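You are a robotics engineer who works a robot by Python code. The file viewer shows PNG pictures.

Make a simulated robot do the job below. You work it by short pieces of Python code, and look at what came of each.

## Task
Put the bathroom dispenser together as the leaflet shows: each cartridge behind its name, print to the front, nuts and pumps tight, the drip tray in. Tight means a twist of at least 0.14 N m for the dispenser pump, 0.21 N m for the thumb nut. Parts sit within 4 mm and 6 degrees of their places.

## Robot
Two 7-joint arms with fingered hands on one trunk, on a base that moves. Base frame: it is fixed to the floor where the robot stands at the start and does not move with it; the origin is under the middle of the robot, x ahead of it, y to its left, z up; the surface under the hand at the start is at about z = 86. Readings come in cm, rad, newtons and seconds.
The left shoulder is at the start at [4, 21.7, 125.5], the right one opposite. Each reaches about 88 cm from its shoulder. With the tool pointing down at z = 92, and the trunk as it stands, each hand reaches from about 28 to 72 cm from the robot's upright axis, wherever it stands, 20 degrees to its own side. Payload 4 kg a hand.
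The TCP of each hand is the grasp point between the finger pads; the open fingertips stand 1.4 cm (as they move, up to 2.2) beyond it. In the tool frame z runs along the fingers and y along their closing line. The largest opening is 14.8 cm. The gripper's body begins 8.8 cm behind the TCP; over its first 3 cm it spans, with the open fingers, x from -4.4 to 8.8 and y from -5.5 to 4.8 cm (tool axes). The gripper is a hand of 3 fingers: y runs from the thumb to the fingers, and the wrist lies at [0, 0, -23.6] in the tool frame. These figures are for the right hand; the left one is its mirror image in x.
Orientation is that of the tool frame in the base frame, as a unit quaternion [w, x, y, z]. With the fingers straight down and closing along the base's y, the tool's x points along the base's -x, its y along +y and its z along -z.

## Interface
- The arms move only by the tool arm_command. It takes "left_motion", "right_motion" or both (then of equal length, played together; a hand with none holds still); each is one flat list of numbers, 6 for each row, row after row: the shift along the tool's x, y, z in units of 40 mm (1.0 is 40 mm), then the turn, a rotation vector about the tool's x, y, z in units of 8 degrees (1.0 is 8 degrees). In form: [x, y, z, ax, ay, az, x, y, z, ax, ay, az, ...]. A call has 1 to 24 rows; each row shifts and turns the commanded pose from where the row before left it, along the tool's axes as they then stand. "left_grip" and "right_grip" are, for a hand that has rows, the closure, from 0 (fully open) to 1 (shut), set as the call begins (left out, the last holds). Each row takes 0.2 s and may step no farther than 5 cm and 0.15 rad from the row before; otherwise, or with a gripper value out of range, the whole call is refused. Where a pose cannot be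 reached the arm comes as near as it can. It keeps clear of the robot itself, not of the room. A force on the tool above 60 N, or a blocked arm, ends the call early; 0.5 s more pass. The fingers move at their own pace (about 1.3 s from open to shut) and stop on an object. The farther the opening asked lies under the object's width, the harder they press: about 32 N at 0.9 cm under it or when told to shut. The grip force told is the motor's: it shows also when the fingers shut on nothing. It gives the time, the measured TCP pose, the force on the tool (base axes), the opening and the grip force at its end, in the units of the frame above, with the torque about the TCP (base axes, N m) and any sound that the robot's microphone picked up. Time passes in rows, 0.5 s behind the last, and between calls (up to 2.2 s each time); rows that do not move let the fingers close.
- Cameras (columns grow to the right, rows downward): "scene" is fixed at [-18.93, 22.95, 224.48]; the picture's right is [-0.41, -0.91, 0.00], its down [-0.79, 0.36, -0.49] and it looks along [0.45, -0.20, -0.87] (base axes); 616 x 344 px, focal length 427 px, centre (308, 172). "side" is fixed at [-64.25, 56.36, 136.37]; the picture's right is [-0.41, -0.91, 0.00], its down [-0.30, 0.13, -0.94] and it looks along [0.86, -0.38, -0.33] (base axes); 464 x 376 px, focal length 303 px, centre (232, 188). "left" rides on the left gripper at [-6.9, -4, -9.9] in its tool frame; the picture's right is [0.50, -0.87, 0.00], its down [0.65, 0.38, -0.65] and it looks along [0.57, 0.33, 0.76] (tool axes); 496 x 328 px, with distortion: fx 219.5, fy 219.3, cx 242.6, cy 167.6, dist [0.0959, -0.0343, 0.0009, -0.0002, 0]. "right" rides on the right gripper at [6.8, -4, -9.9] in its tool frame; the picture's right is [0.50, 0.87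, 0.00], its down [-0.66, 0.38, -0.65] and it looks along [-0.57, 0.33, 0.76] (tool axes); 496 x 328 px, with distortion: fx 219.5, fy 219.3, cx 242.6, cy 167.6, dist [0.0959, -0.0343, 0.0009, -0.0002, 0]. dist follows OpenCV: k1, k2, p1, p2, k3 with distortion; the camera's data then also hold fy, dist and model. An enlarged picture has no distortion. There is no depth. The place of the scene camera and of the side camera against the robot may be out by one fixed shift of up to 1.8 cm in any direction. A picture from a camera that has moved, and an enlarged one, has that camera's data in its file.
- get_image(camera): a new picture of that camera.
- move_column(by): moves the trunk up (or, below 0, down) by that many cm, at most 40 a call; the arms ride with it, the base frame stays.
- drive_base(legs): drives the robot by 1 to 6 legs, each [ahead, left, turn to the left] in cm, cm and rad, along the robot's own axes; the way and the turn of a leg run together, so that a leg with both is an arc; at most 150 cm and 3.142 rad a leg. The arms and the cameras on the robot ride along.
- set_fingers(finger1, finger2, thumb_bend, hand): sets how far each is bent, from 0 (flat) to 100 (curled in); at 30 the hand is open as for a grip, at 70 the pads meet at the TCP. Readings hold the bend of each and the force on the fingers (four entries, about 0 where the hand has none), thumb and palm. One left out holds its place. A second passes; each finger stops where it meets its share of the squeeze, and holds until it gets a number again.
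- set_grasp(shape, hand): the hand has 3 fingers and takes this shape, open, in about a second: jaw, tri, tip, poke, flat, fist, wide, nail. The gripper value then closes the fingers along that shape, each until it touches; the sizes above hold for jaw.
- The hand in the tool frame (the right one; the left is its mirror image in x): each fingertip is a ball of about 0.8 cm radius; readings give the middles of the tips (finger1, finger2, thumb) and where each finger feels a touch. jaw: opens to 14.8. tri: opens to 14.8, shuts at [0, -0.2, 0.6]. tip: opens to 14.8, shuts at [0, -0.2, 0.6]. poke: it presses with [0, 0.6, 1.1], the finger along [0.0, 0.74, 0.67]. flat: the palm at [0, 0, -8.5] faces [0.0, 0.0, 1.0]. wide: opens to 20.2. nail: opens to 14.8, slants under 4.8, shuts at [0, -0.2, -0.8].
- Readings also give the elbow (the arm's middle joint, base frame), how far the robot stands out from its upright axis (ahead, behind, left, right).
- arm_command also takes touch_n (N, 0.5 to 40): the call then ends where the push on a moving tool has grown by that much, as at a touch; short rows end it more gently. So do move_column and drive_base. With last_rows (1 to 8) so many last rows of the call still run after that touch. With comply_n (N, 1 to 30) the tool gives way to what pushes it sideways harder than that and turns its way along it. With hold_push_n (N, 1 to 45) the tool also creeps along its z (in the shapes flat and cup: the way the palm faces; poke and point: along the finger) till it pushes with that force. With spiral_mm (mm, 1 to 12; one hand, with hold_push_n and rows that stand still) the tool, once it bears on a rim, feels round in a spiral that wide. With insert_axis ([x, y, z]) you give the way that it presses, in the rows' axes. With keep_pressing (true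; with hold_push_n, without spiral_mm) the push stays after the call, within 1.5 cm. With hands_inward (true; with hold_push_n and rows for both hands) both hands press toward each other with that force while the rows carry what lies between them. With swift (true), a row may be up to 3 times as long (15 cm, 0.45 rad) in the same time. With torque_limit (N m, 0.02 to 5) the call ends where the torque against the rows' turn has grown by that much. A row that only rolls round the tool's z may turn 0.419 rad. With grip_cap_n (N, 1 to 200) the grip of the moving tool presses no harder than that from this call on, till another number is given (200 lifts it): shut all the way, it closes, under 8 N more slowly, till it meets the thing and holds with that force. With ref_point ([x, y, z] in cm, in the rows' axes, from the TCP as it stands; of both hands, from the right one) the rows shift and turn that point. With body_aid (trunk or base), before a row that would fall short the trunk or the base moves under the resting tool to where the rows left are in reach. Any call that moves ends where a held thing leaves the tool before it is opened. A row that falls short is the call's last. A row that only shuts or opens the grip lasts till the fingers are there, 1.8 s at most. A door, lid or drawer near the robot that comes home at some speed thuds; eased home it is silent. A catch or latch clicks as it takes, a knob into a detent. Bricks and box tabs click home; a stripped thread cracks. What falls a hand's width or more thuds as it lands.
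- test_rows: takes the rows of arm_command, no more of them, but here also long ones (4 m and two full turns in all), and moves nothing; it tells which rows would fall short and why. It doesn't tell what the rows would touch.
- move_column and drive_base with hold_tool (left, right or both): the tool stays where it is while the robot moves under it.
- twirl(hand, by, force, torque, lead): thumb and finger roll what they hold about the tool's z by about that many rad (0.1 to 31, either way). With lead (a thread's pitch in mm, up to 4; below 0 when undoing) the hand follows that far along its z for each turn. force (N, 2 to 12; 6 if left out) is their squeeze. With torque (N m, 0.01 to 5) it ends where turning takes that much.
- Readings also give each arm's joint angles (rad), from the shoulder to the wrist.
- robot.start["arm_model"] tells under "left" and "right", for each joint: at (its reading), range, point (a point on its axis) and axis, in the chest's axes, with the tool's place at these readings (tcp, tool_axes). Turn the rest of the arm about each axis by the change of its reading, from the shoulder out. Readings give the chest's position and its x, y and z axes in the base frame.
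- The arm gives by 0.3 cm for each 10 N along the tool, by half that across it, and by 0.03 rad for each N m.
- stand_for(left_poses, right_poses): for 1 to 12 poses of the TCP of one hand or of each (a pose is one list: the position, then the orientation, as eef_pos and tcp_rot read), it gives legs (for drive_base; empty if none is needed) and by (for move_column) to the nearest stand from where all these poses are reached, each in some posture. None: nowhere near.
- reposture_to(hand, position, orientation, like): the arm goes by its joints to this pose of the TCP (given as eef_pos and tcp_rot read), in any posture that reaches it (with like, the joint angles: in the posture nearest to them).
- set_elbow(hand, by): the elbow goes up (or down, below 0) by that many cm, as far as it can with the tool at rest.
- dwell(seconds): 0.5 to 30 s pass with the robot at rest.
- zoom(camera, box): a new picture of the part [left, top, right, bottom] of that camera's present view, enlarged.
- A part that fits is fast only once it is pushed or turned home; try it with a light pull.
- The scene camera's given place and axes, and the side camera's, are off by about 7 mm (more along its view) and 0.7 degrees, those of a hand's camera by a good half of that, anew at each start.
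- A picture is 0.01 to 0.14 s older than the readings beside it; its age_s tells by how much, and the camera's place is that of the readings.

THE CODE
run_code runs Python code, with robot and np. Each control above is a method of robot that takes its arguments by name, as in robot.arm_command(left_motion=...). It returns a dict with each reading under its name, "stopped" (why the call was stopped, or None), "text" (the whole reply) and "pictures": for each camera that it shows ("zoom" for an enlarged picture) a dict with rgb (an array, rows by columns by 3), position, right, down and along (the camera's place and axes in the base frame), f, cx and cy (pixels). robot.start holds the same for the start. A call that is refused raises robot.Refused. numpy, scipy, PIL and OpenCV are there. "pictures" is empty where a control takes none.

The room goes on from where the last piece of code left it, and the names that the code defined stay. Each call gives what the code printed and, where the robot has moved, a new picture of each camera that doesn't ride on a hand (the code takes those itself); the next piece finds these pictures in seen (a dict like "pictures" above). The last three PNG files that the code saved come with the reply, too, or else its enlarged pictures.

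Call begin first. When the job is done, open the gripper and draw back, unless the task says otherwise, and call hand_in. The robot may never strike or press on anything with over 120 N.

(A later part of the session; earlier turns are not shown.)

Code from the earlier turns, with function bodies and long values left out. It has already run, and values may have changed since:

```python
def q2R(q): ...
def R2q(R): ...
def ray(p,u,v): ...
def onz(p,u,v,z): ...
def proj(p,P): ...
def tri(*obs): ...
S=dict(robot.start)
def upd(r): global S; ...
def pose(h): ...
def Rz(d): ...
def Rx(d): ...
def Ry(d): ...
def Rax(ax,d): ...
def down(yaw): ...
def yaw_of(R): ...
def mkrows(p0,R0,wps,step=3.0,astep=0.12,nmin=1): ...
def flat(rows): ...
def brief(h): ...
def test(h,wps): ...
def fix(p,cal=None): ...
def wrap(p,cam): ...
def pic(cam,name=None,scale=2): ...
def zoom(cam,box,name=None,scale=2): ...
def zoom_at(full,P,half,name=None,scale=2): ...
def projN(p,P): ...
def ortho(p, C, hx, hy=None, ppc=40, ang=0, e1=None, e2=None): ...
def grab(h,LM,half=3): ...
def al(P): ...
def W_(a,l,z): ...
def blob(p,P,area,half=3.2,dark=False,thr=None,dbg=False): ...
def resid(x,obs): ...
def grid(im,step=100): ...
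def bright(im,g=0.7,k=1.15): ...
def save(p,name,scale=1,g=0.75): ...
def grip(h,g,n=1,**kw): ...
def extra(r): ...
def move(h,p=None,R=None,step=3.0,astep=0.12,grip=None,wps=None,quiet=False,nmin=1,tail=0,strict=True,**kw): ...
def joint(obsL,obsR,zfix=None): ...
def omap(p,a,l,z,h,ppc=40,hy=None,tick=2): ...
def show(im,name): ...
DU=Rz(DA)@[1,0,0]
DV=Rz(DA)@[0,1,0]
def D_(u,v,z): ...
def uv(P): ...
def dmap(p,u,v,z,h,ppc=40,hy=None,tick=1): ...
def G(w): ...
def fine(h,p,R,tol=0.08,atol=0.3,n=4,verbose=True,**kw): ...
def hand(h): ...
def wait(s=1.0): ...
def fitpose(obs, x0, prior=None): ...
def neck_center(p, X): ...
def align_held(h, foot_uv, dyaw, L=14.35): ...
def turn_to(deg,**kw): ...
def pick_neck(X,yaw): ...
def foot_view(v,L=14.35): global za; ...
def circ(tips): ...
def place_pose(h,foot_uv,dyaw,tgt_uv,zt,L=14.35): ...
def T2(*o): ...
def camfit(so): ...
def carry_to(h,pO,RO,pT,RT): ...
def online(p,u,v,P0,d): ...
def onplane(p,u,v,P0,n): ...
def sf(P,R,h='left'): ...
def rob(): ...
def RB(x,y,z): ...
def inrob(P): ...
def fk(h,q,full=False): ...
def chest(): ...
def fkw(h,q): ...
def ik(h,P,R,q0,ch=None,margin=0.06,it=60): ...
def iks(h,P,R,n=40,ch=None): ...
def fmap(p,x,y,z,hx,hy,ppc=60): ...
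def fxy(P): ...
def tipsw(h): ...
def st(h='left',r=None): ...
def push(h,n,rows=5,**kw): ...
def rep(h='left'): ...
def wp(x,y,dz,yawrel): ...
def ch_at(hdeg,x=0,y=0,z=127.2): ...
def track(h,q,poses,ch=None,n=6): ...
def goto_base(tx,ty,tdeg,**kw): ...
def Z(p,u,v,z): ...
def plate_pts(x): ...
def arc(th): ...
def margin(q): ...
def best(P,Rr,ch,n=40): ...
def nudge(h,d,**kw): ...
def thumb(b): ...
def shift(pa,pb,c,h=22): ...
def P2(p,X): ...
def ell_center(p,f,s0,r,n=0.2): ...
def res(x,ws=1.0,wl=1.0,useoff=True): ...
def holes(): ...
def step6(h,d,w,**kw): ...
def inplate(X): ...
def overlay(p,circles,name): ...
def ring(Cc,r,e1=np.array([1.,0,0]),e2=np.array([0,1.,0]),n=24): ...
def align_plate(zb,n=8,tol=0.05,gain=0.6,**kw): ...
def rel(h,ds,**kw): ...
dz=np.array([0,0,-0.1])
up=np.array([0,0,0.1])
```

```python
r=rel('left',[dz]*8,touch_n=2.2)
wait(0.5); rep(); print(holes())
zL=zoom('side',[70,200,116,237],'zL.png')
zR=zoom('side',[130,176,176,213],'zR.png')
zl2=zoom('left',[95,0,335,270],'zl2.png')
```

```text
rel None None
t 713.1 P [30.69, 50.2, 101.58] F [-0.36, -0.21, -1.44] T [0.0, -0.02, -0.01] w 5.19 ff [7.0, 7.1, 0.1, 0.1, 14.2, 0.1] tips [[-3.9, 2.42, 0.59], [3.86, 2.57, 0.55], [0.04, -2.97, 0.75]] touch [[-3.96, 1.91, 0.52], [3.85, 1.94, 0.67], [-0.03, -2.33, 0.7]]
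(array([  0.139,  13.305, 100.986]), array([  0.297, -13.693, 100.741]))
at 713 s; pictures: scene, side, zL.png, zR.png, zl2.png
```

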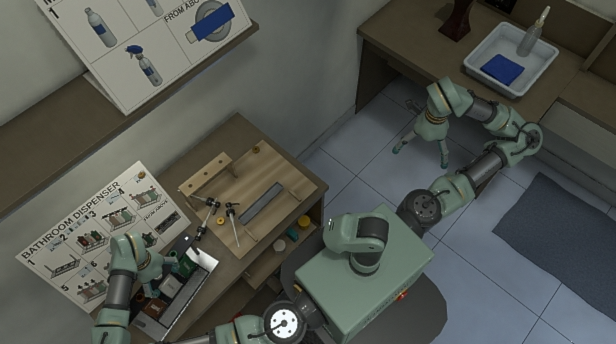

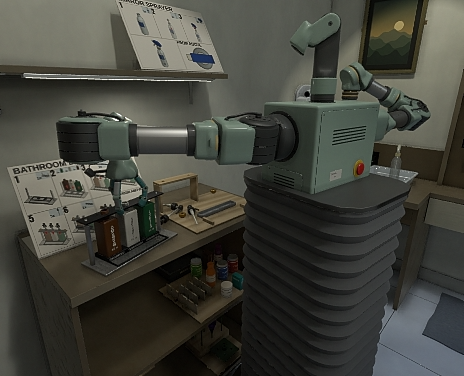

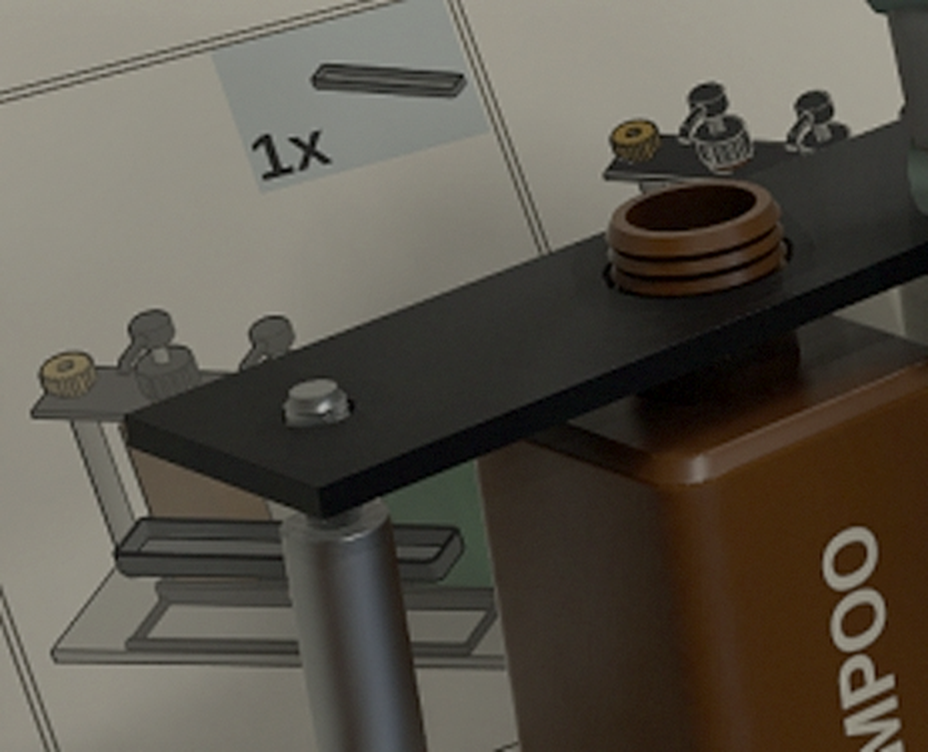

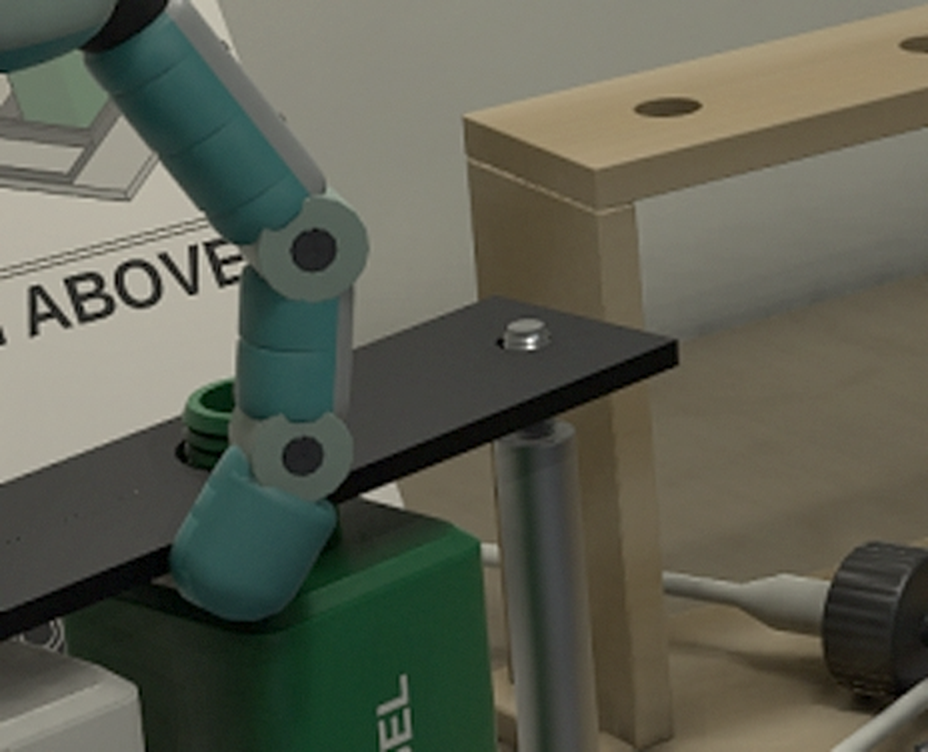

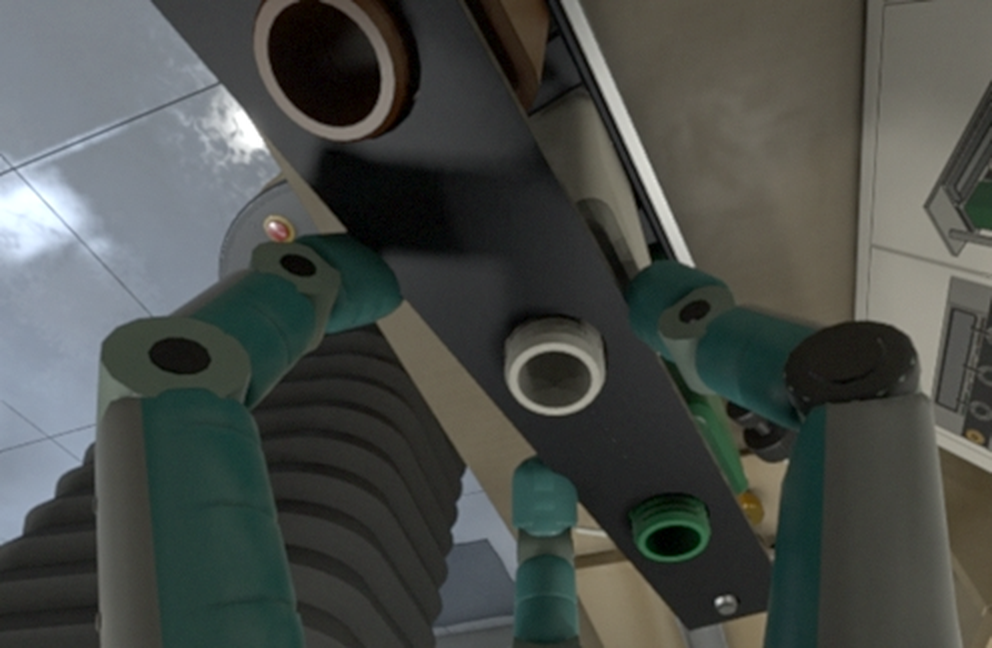

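```python
r=rel('left',[dz]*14,touch_n=2.5)
wait(0.5); rep(); print(holes())
zL=zoom('side',[70,200,116,237],'zL.png')
zR=zoom('side',[130,176,176,213],'zR.png')
zl2=zoom('left',[95,0,335,270],'zl2.png')
```

```text
rel stopped in row 11 (left hand): the force on the tool changed by as much as was asked; the commanded pose now lies on the row's line, as far along as the tool got None
t 716.3 P [30.41, 50.09, 100.92] F [-2.74, -1.63, -1.28] T [0.02, 0.0, -0.1] w 5.22 ff [6.4, 8.3, 0.0, 0.0, 12.4, 0.0] tips [[-3.9, 2.18, 0.54], [4.01, 2.3, 0.59], [-0.05, -3.21, 0.61]] touch [[-3.88, 1.69, 0.43], [4.02, 1.69, 0.61], [0.02, -2.73, 0.66]]
(array([ -0.095,  13.372, 100.336]), array([ -0.059, -13.627, 100.069]))
at 716 s; pictures: scene, side, zL.png, zR.png, zl2.png
```

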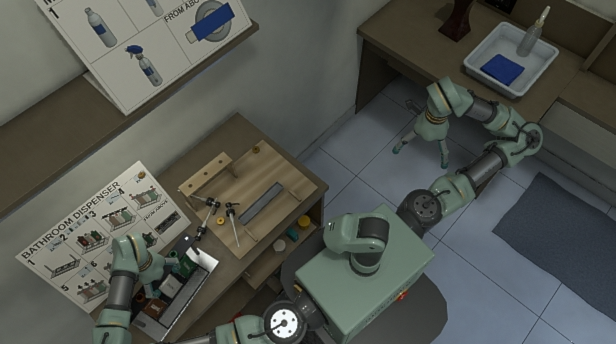

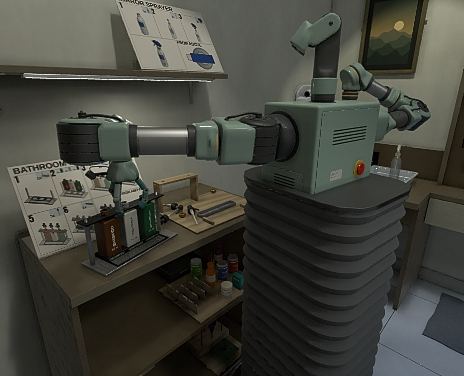

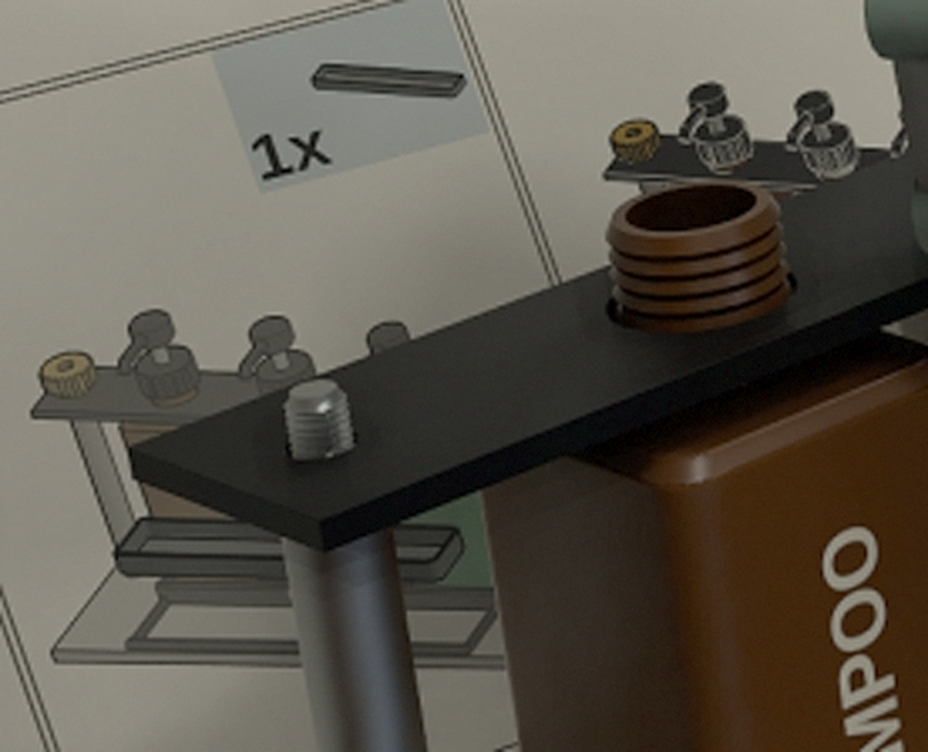

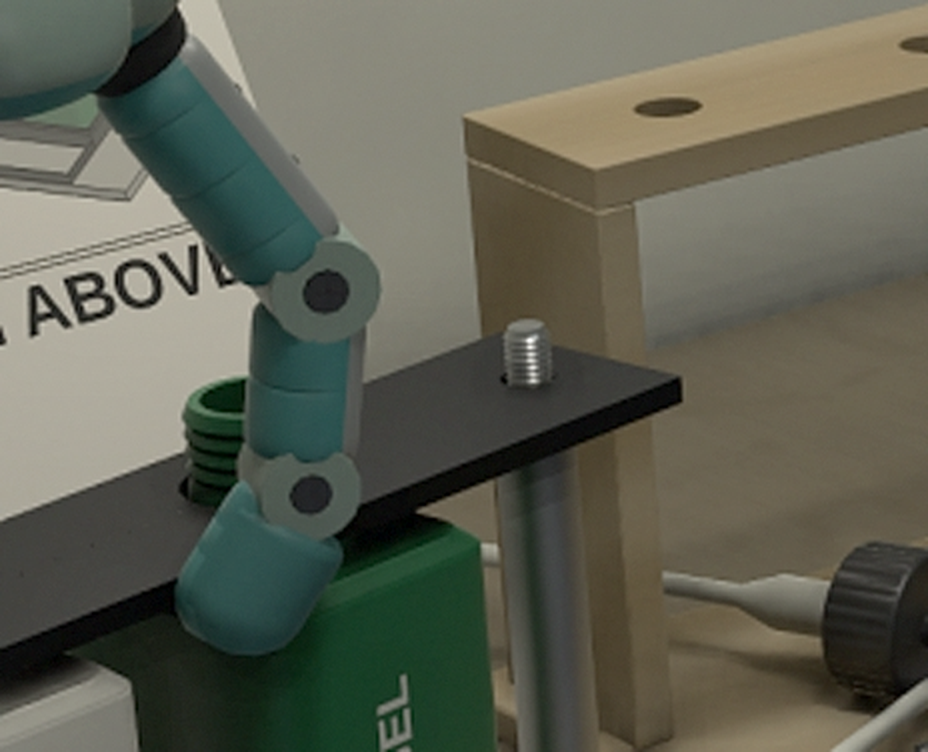

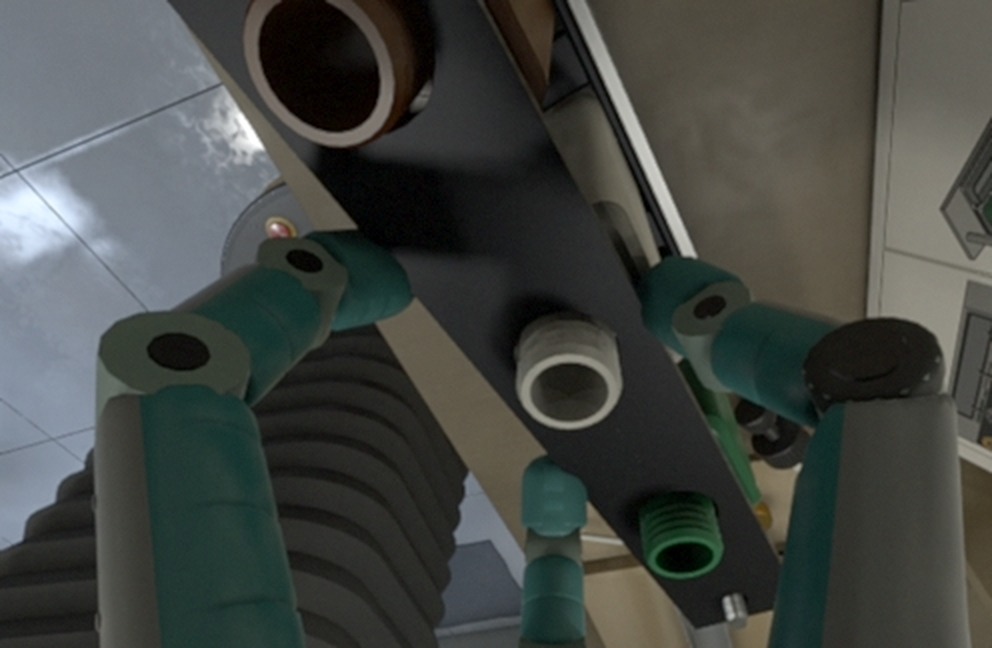

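```python
r=rel('left',[dz-DU*0.06]*3,touch_n=4)
rep()
for b in (56.5,54): thumb(b)
r=robot.set_fingers(finger1=45,finger2=45,thumb_bend=47,hand='left'); upd(r); print(r.get('heard'),S['left_fingertips'],S['left_finger forces'])
P,R=pose('left')
r=move('left',P+[0,0,6],R,step=0.6,touch_n=4)
zL=zoom('side',[70,200,116,237],'zL.png')
zR=zoom('side',[130,176,176,213],'zR.png')
zl2=zoom('left',[95,0,335,270],'zl2.png')
```

```text
rel stopped in row 3 (left hand): the force on the tool changed by as much as was asked; the commanded pose now lies on the row's line, as far along as the tool got None
t 717.5 P [30.62, 50.14, 100.83] F [-2.74, -1.63, -1.28] T [0.05, -0.08, -0.09] w 5.18 ff [6.3, 7.9, 0.0, 0.0, 16.9, 0.1] tips [[-3.83, 2.46, 0.53], [3.83, 2.47, 0.6], [-0.02, -2.97, 0.7]] touch [[-3.86, 1.93, 0.57], [3.86, 1.89, 0.59], [0.01, -2.47, 0.81]]
56.5 bend [50.0, 50.0, 56.0] ff [2.3, 4.3, 0.0, 0.0, 0.5, 0.1] tips [[-3.87, 2.06, 0.68], [3.93, 2.21, 0.65], [0.0, -3.64, 0.67]] touch [[-3.94, 1.54, 0.59], [3.94, 1.59, 0.52], [0.04, -3.17, 1.19]] F [-4.8, -4.0, -0.5] z 100.68
54 bend [50.0, 50.0, 53.0] ff [1.2, 2.7, 0.1, 0.1, 0.1, 0.0] tips [[-3.89, 2.3, 0.53], [3.97, 2.26, 0.61], [-0.04, -4.12, 0.74]] touch [[-3.95, 1.64, 0.53], [3.89, 1.72, 0.56], None] F [-3.5, -2.5, -1.5] z 100.7
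None [[-4.76, 2.75, 0.68], [4.67, 2.64, 0.6], [0.05, -4.99, 0.59]] [0.1, 0.1, 0.0, 0.0, 0.0, 0.0]
left t 723.9 p [ 30.55  50.3  106.79] yaw 125.0 tilt 0.2 F [-0.8, 0.1, -1.4] T [0.01, 0.0, -0.01] w 7.63 ff 0.0 q [1.831, 1.236, -1.723, 1.892, -2.128, 2.002, 0.346] elb [3.46, 57.79, 128.23] stop None
at 724 s; pictures: scene, side, zL.png, zR.png, zl2.png
```

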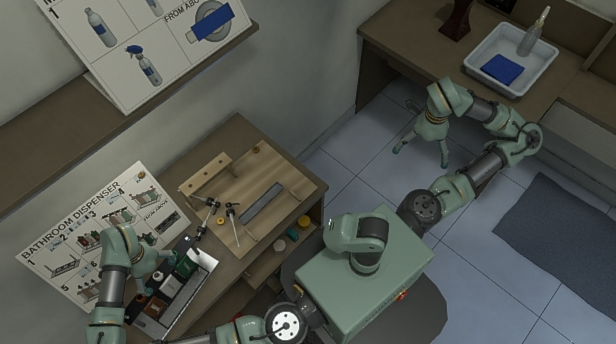

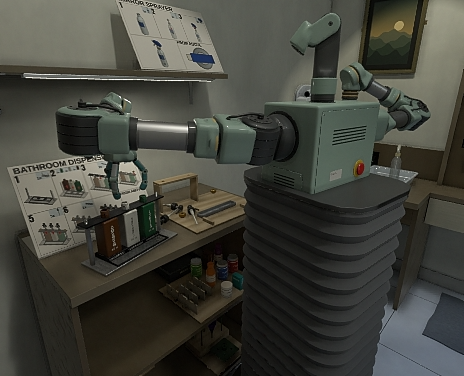

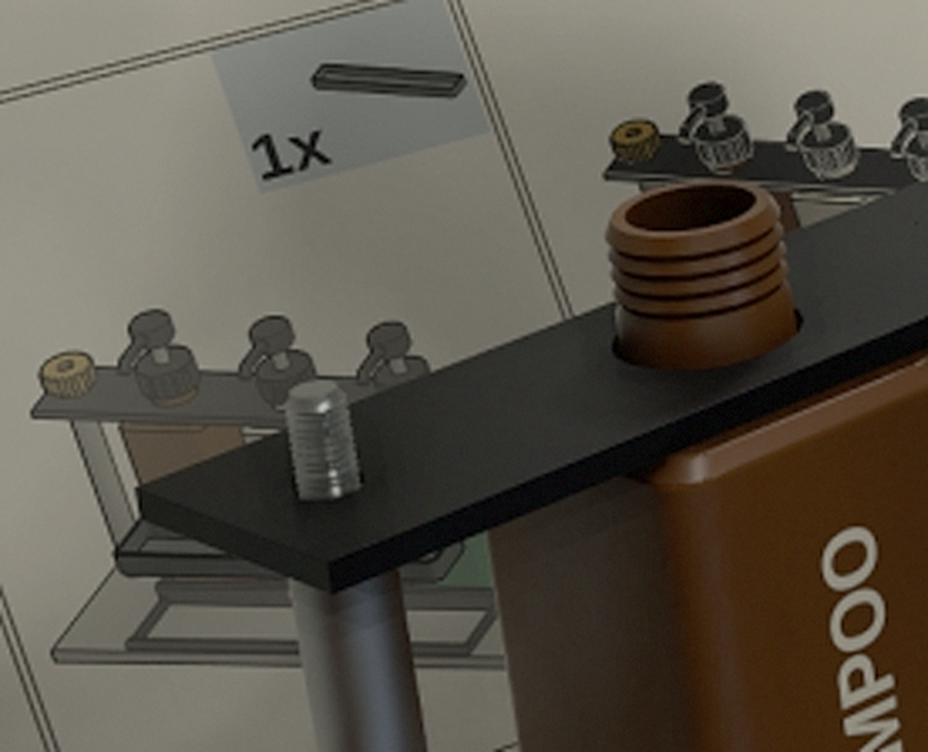

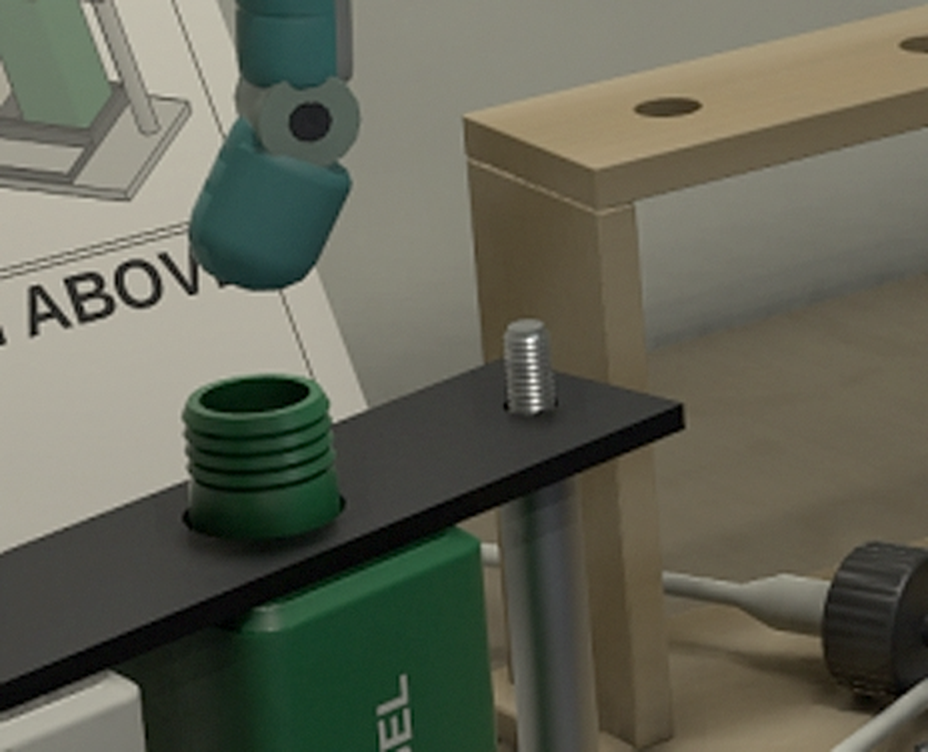

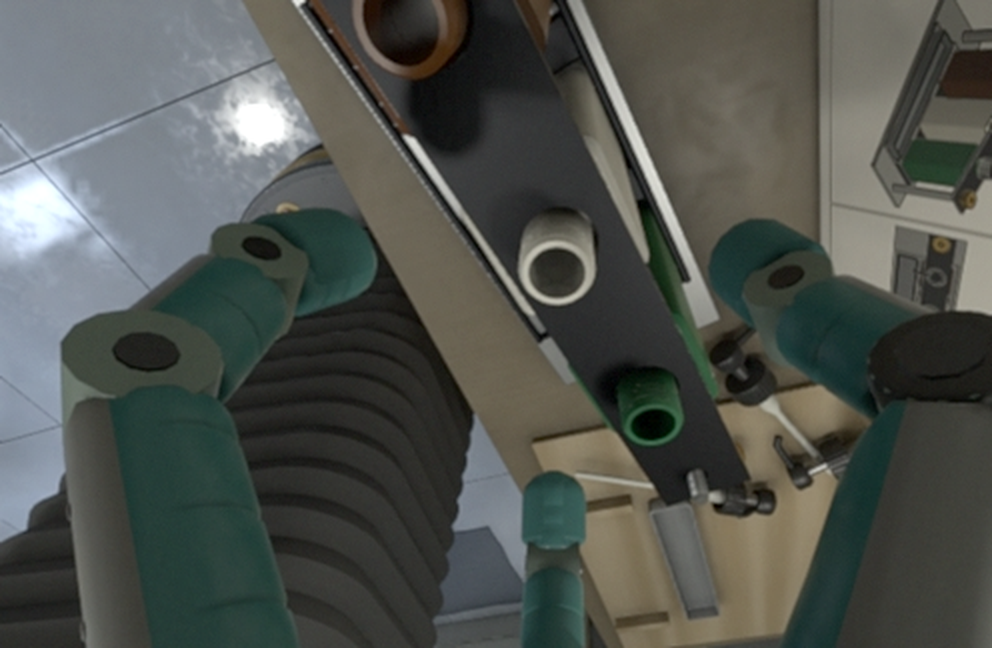

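```python
r=move('left',wps=[(D_(-2,-3,112),down(120)),(W_(50,5,106),down(112))],step=3)
r=robot.set_grasp(shape='tip',hand='left'); upd(r)
r=move('left',W_(50.5,5,99),down(112),step=2)
p3=pic('left','l3.png',2)
show(omap(p3,53,8,88.3,11,ppc=40,hy=10),'m.png')
sc=pic('scene')
zc=zoom('scene',[85,155,165,215],'zc.png')
```

```text
left t 727.2 p [ 44.68  23.13 106.05] yaw 112.4 tilt 0.5 F [0.3, 0.6, 0.3] T [0.0, -0.01, -0.02] w 7.63 ff 0.1 q [1.684, 0.494, -1.595, 1.744, -2.1, 1.939, 0.754] elb [26.85, 44.56, 129.17] stop None
left t 730.3 p [44.88 23.65 99.01] yaw 111.9 tilt 0.3 F [1.1, -0.1, 0.4] T [-0.01, 0.01, -0.03] w 14.73 ff 0.1 q [1.55, 0.515, -1.623, 1.747, -2.171, 1.819, 0.785] elb [26.15, 45.1, 124.48] stop None
at 730 s; pictures: scene, side, l3.png, m.png, zc.png
```

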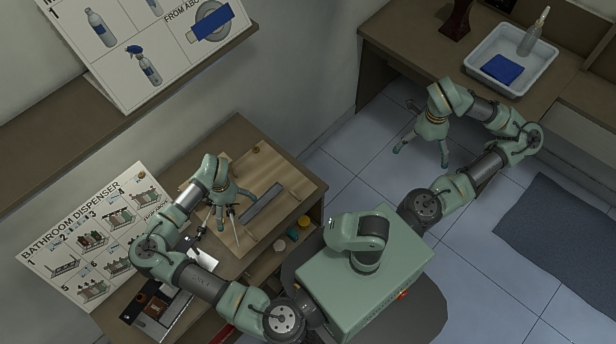

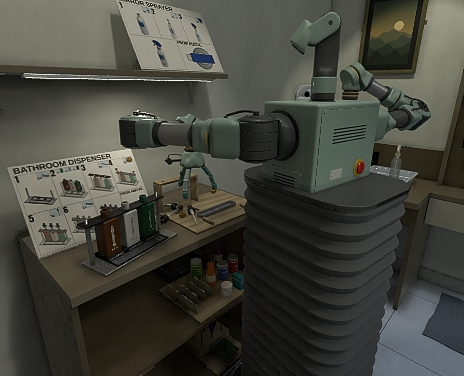

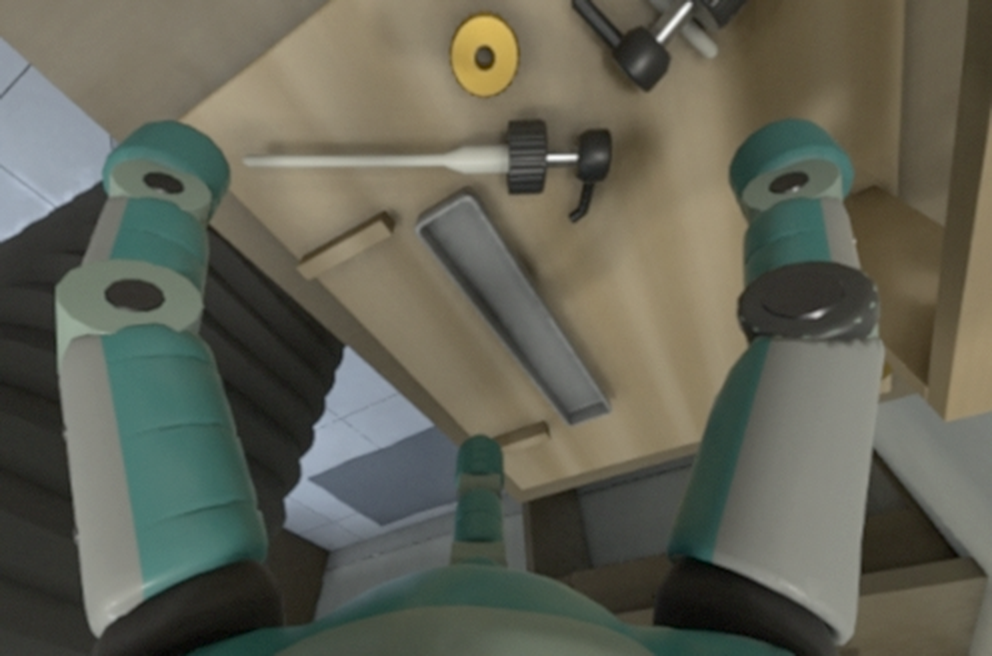

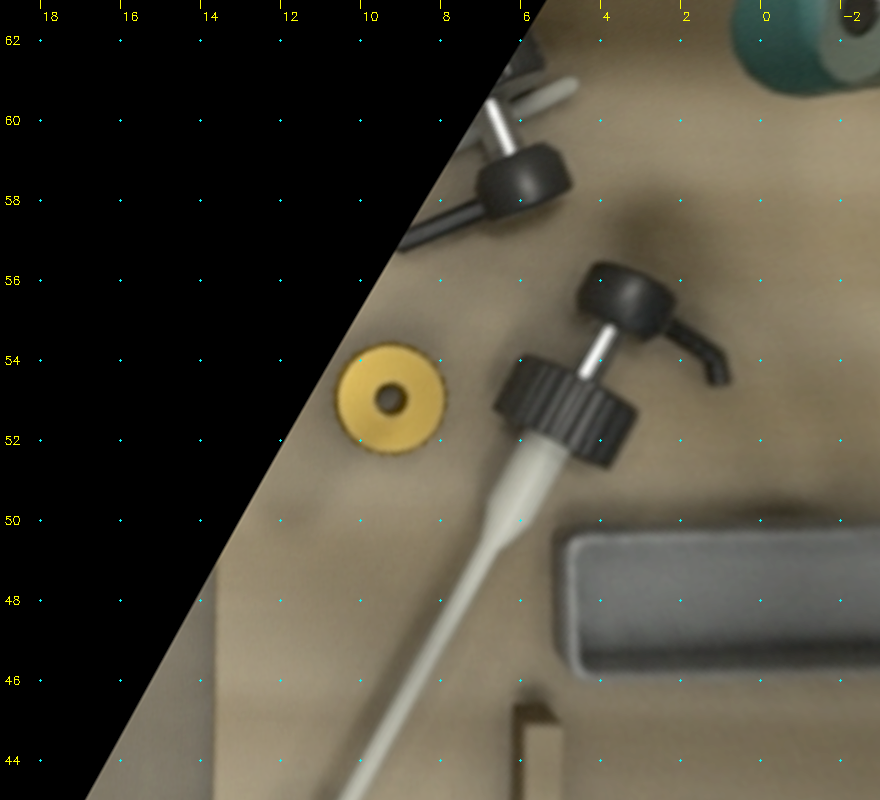

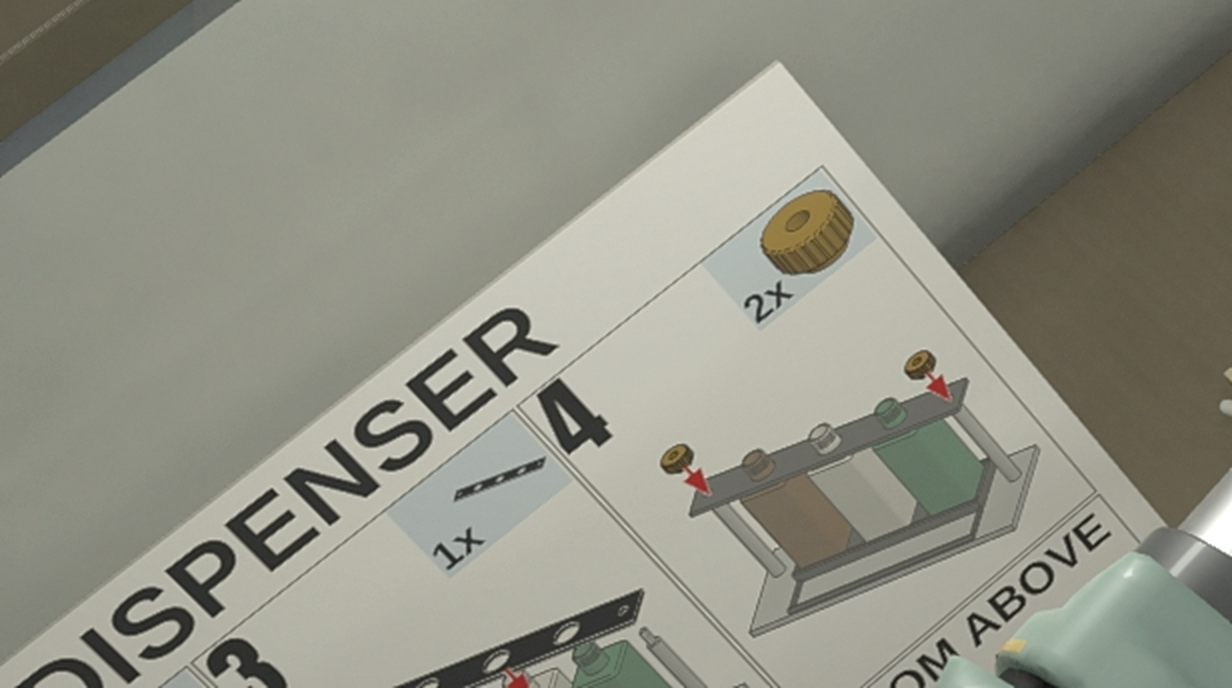

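```python
N1=W_(53.06,9.35,88.55)
Rn=down(187)
print(test('left',[(W_(52,8,101),down(150)),(N1+[0,0,6],Rn),(N1+[0,0,0.2],Rn)])['text'])
r=move('left',wps=[(W_(52,7,102),down(112)),(W_(52,7,102),Rn)],step=2,grip=G(4.0))
r=move('left',N1+[0,0,4.5],Rn,step=1.5)
fine('left',N1+[0,0,4.0],Rn)
print(S['left_fingertips'])
full=pic('left')
zn=zoom_at(full,N1,60,'zn.png')
show(omap(zn,53,9.3,88.55,3,ppc=130,tick=1),'m.png')
zs2=zoom('side',[160,185,220,235],'zs.png')
```

```text
every row is in reach
left fingertips at the last pose, as now bent (base frame): [[39.2, 23.7, 88.1], [53.1, 25.3, 88.1], [44.7, 36.8, 88.1]]
left t 733.5 p [ 45.57  26.04 101.99] yaw -173.1 tilt 0.2 F [-0.3, 0.0, -0.2] T [0.01, -0.02, 0.02] w 3.99 ff 0.1 q [1.499, 0.543, -1.449, 1.71, -2.304, 2.042, 1.909] elb [25.25, 45.69, 123.25] stop None
left t 735.4 p [45.63 28.5  93.17] yaw -173.1 tilt 0.2 F [0.1, 0.9, -1.0] T [0.02, 0.0, 0.03] w 3.99 ff 0.1 q [1.333, 0.578, -1.475, 1.655, -2.374, 1.883, 1.902] elb [24.2, 46.79, 117.87] stop None
fine 3 err [-0.034  0.194 -0.04 ] ang 0.20 F [-0.2, 0.3, 0.7]
[[-2.4, 1.42, 0.65], [2.41, 1.39, 0.53], [0.02, -2.82, 0.63]]
at 738 s; pictures: scene, side, zn.png, m.png, zs.png
```

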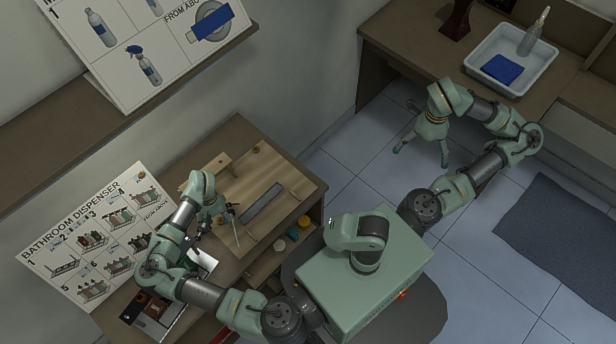

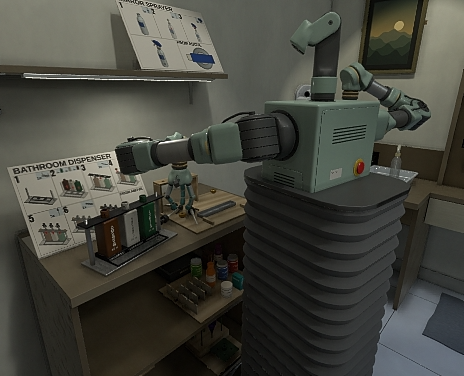

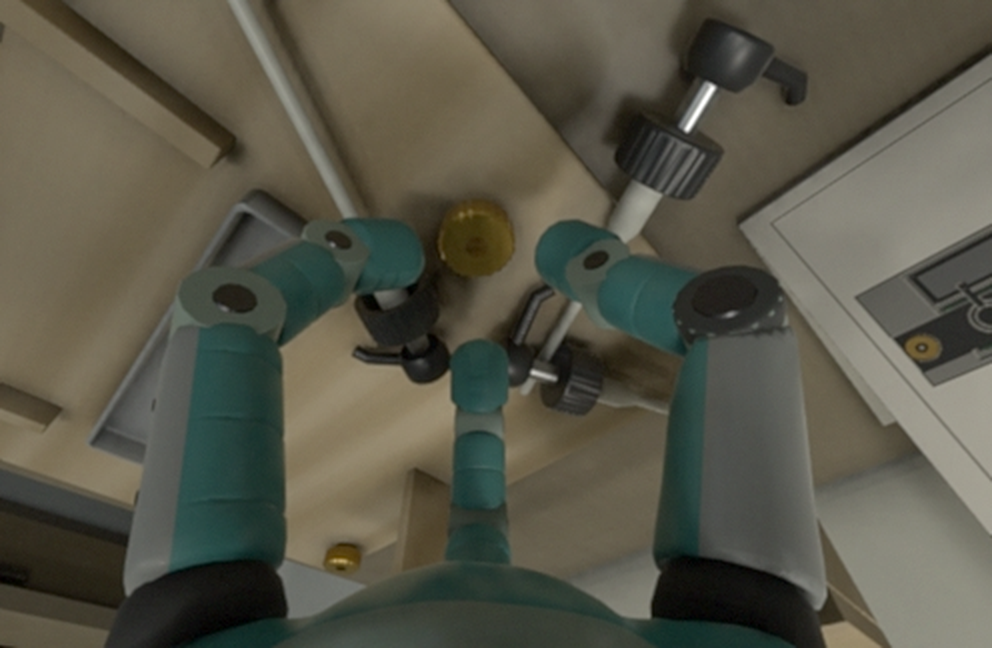

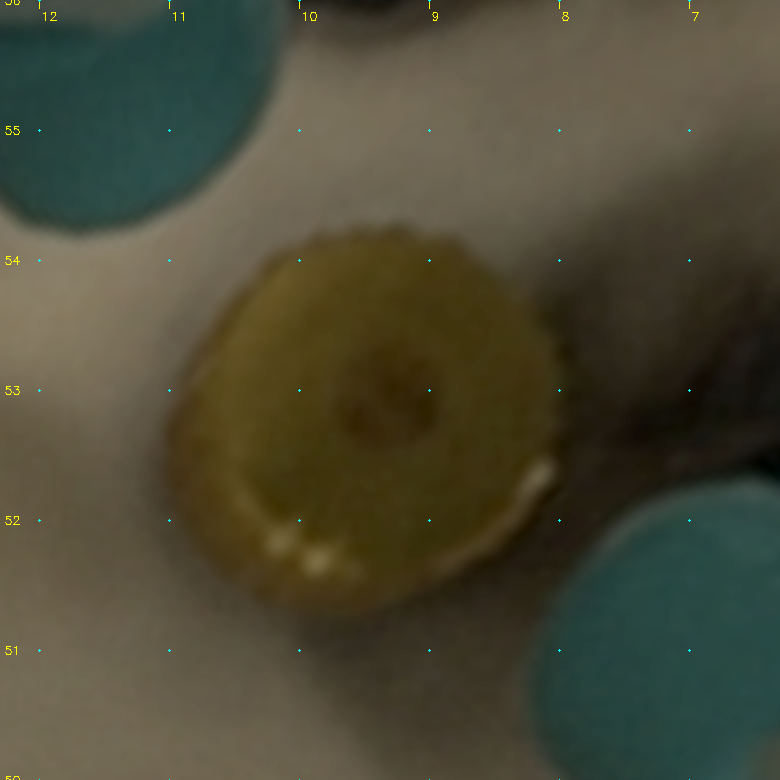

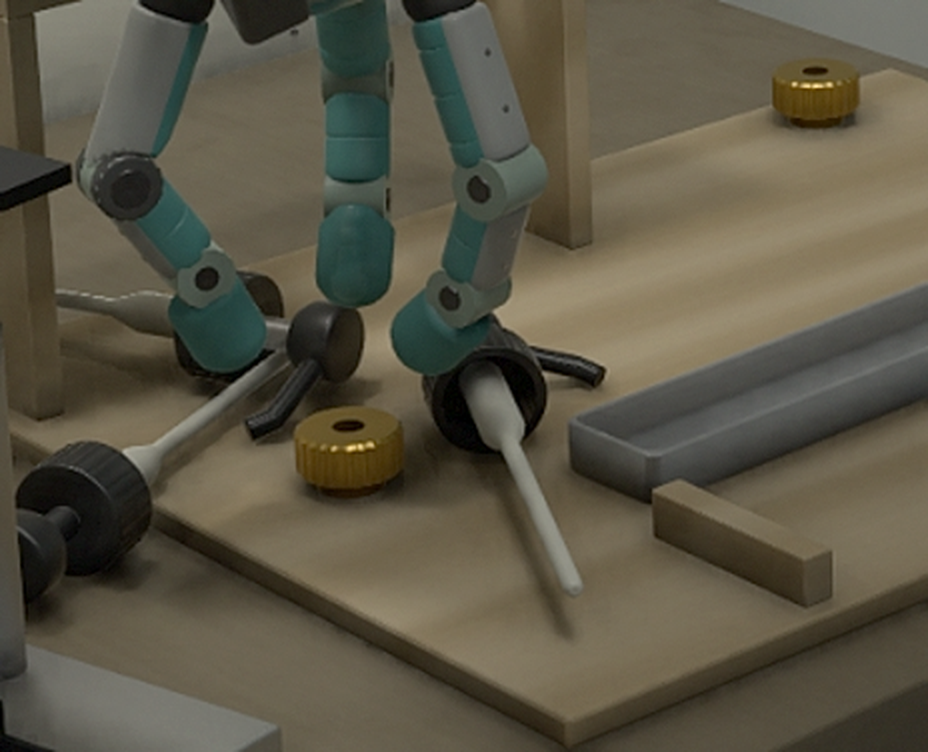

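```python
N1=W_(53.0,9.33,88.55)
r=move('left',N1+[0,0,0.17],Rn,step=0.4,touch_n=2.5,strict=False)
assert r['stopped'] is None
fine('left',N1+[0,0,0.15],Rn,n=3)
r=grip('left',G(3.2),2,grip_cap_n=14)
r=grip('left',1.0,3,grip_cap_n=14)
wait(0.5); rep()
print(circ(S['left_fingertips']))
zs2=zoom('side',[160,185,220,235],'zs.png')
zn=zoom('left',[180,90,300,200],'zn.png')
```

```text
left t 740.2 p [45.6  28.41 88.63] yaw -173.2 tilt 0.4 F [0.8, 0.1, -0.3] T [0.0, 0.02, -0.01] w 3.98 ff 0.1 q [1.255, 0.557, -1.487, 1.602, -2.409, 1.812, 1.909] elb [23.9, 45.89, 115.26] stop None
fine 2 err [0.034 0.075 0.06 ] ang 0.28 F [-0.1, 0.3, 0.7]
t 745.1 P [45.68, 28.58, 88.74] F [-0.08, 0.23, -0.06] T [0.02, -0.02, -0.01] w 2.32 ff [12.5, 11.2, 0.0, 0.0, 11.4, 0.0] tips [[-1.73, 0.98, 0.46], [1.57, 0.9, 0.54], [-0.02, -1.71, 0.57]] touch [[-1.2, 0.8, 0.51], [1.04, 0.69, 0.55], [-0.18, -1.15, 0.47]]
(array([-0.1  ,  0.128,  0.523]), np.float64(1.8395829210928418))
at 745 s; pictures: scene, side, zs.png, zn.png
```

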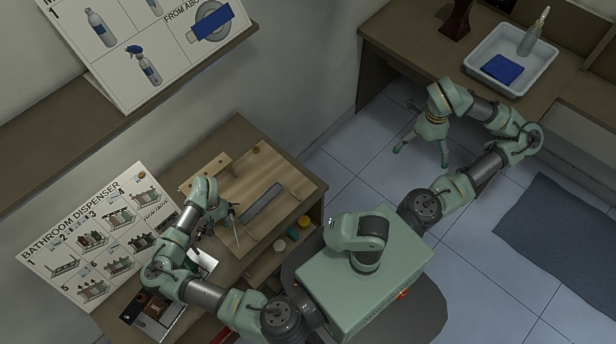

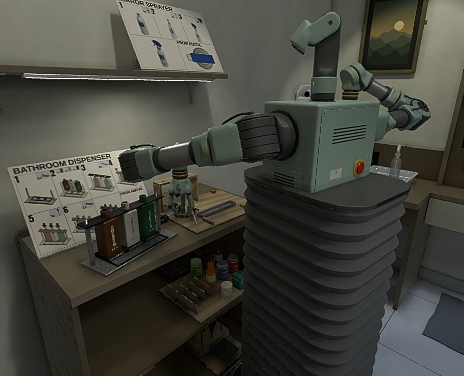

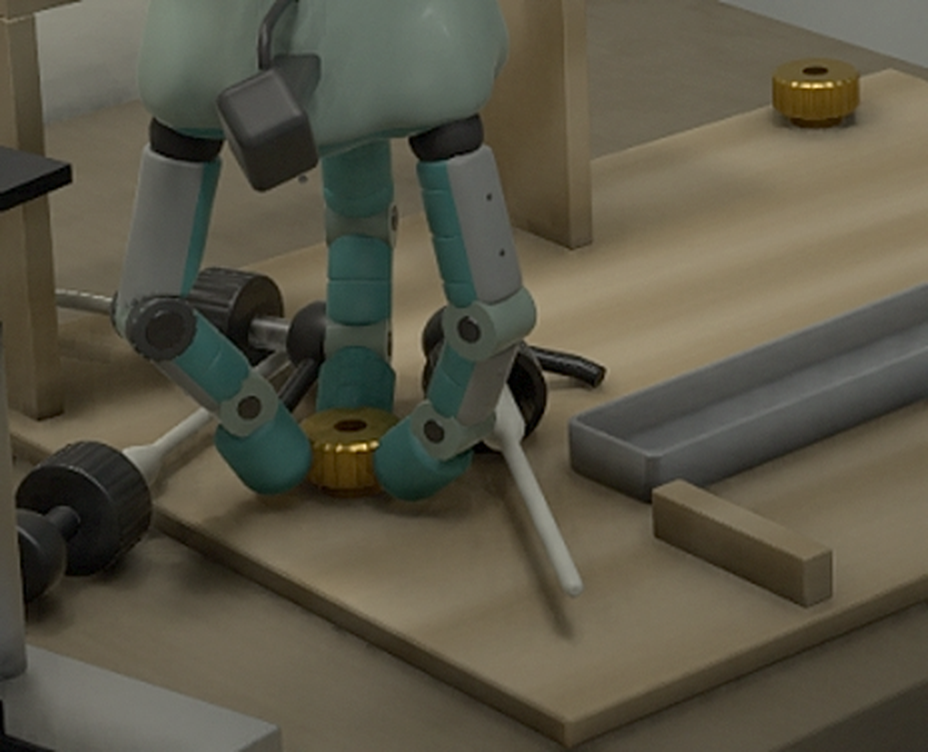

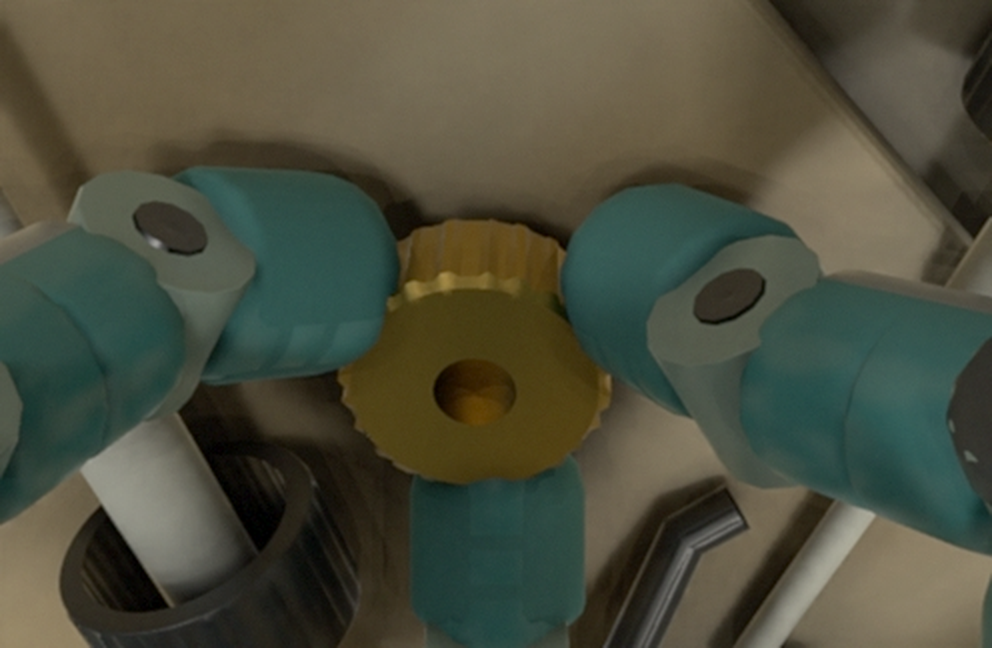

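```python
P,R=pose('left')
X=onz(zn,475/2,393/2,88.55); NT=R.T@(X-P); print('nut top in tool',NT)
r=move('left',P+[0,0,2],Rn,step=0.5)
wait(0.5); rep()
SR=D_(0.12,-13.5,101.5); SL=D_(0.05,13.47,101.5)
Rs=down(115)
nb=np.array([-0.1,0.12,1.87])
Ph=SR+[0,0,1.0]-Rs@nb
path=[(W_(52,9,107),Rn),(W_(51,14,108),down(150)),(Ph+[0,0,3],Rs),(Ph,Rs)]
print(test('left',path)['text'])
r=move('left',wps=path,step=2)
fine('left',Ph,Rs)
zn=zoom('left',[190,80,290,190],'zn.png')
zR=zoom('side',[130,176,176,213],'zR.png')
```

```text
nut top in tool [-0.095  0.029  0.19 ]
left t 746.4 p [45.62 28.53 90.76] yaw -172.8 tilt 0.3 F [-0.3, 0.0, -0.5] T [-0.01, 0.02, -0.02] w 2.29 ff 13.7 q [1.288, 0.569, -1.48, 1.632, -2.396, 1.845, 1.916] elb [23.89, 46.44, 116.68] stop None
t 746.9 P [45.61, 28.54, 90.77] F [0.03, -0.2, -0.33] T [0.02, 0.0, -0.06] w 2.29 ff [13.3, 11.5, 0.0, 0.1, 11.0, 0.0] tips [[-1.69, 1.02, 0.6], [1.57, 0.9, 0.54], [-0.02, -1.71, 0.57]] touch [[-1.18, 0.79, 0.53], [1.11, 0.78, 0.44], [-0.2, -1.11, 0.47]]
every row is in reach
left fingertips at the last pose, as now bent (base frame): [[36.8, 40.4, 103.7], [38.3, 37.5, 103.8], [39.9, 40.0, 103.8]]
left t 752.0 p [ 38.38  39.32 104.39] yaw 115.1 tilt 0.2 F [-0.4, 0.4, -0.5] T [-0.02, -0.01, 0.0] w 2.33 ff 13.9 q [1.698, 0.927, -1.658, 1.876, -2.108, 1.894, 0.52] elb [14.28, 54.12, 128.44] stop None
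fine 3 err [-0.052  0.039  0.12 ] ang 0.13 F [-0.2, -0.7, -1.3]
at 754 s; pictures: scene, side, zn.png, zR.png
```

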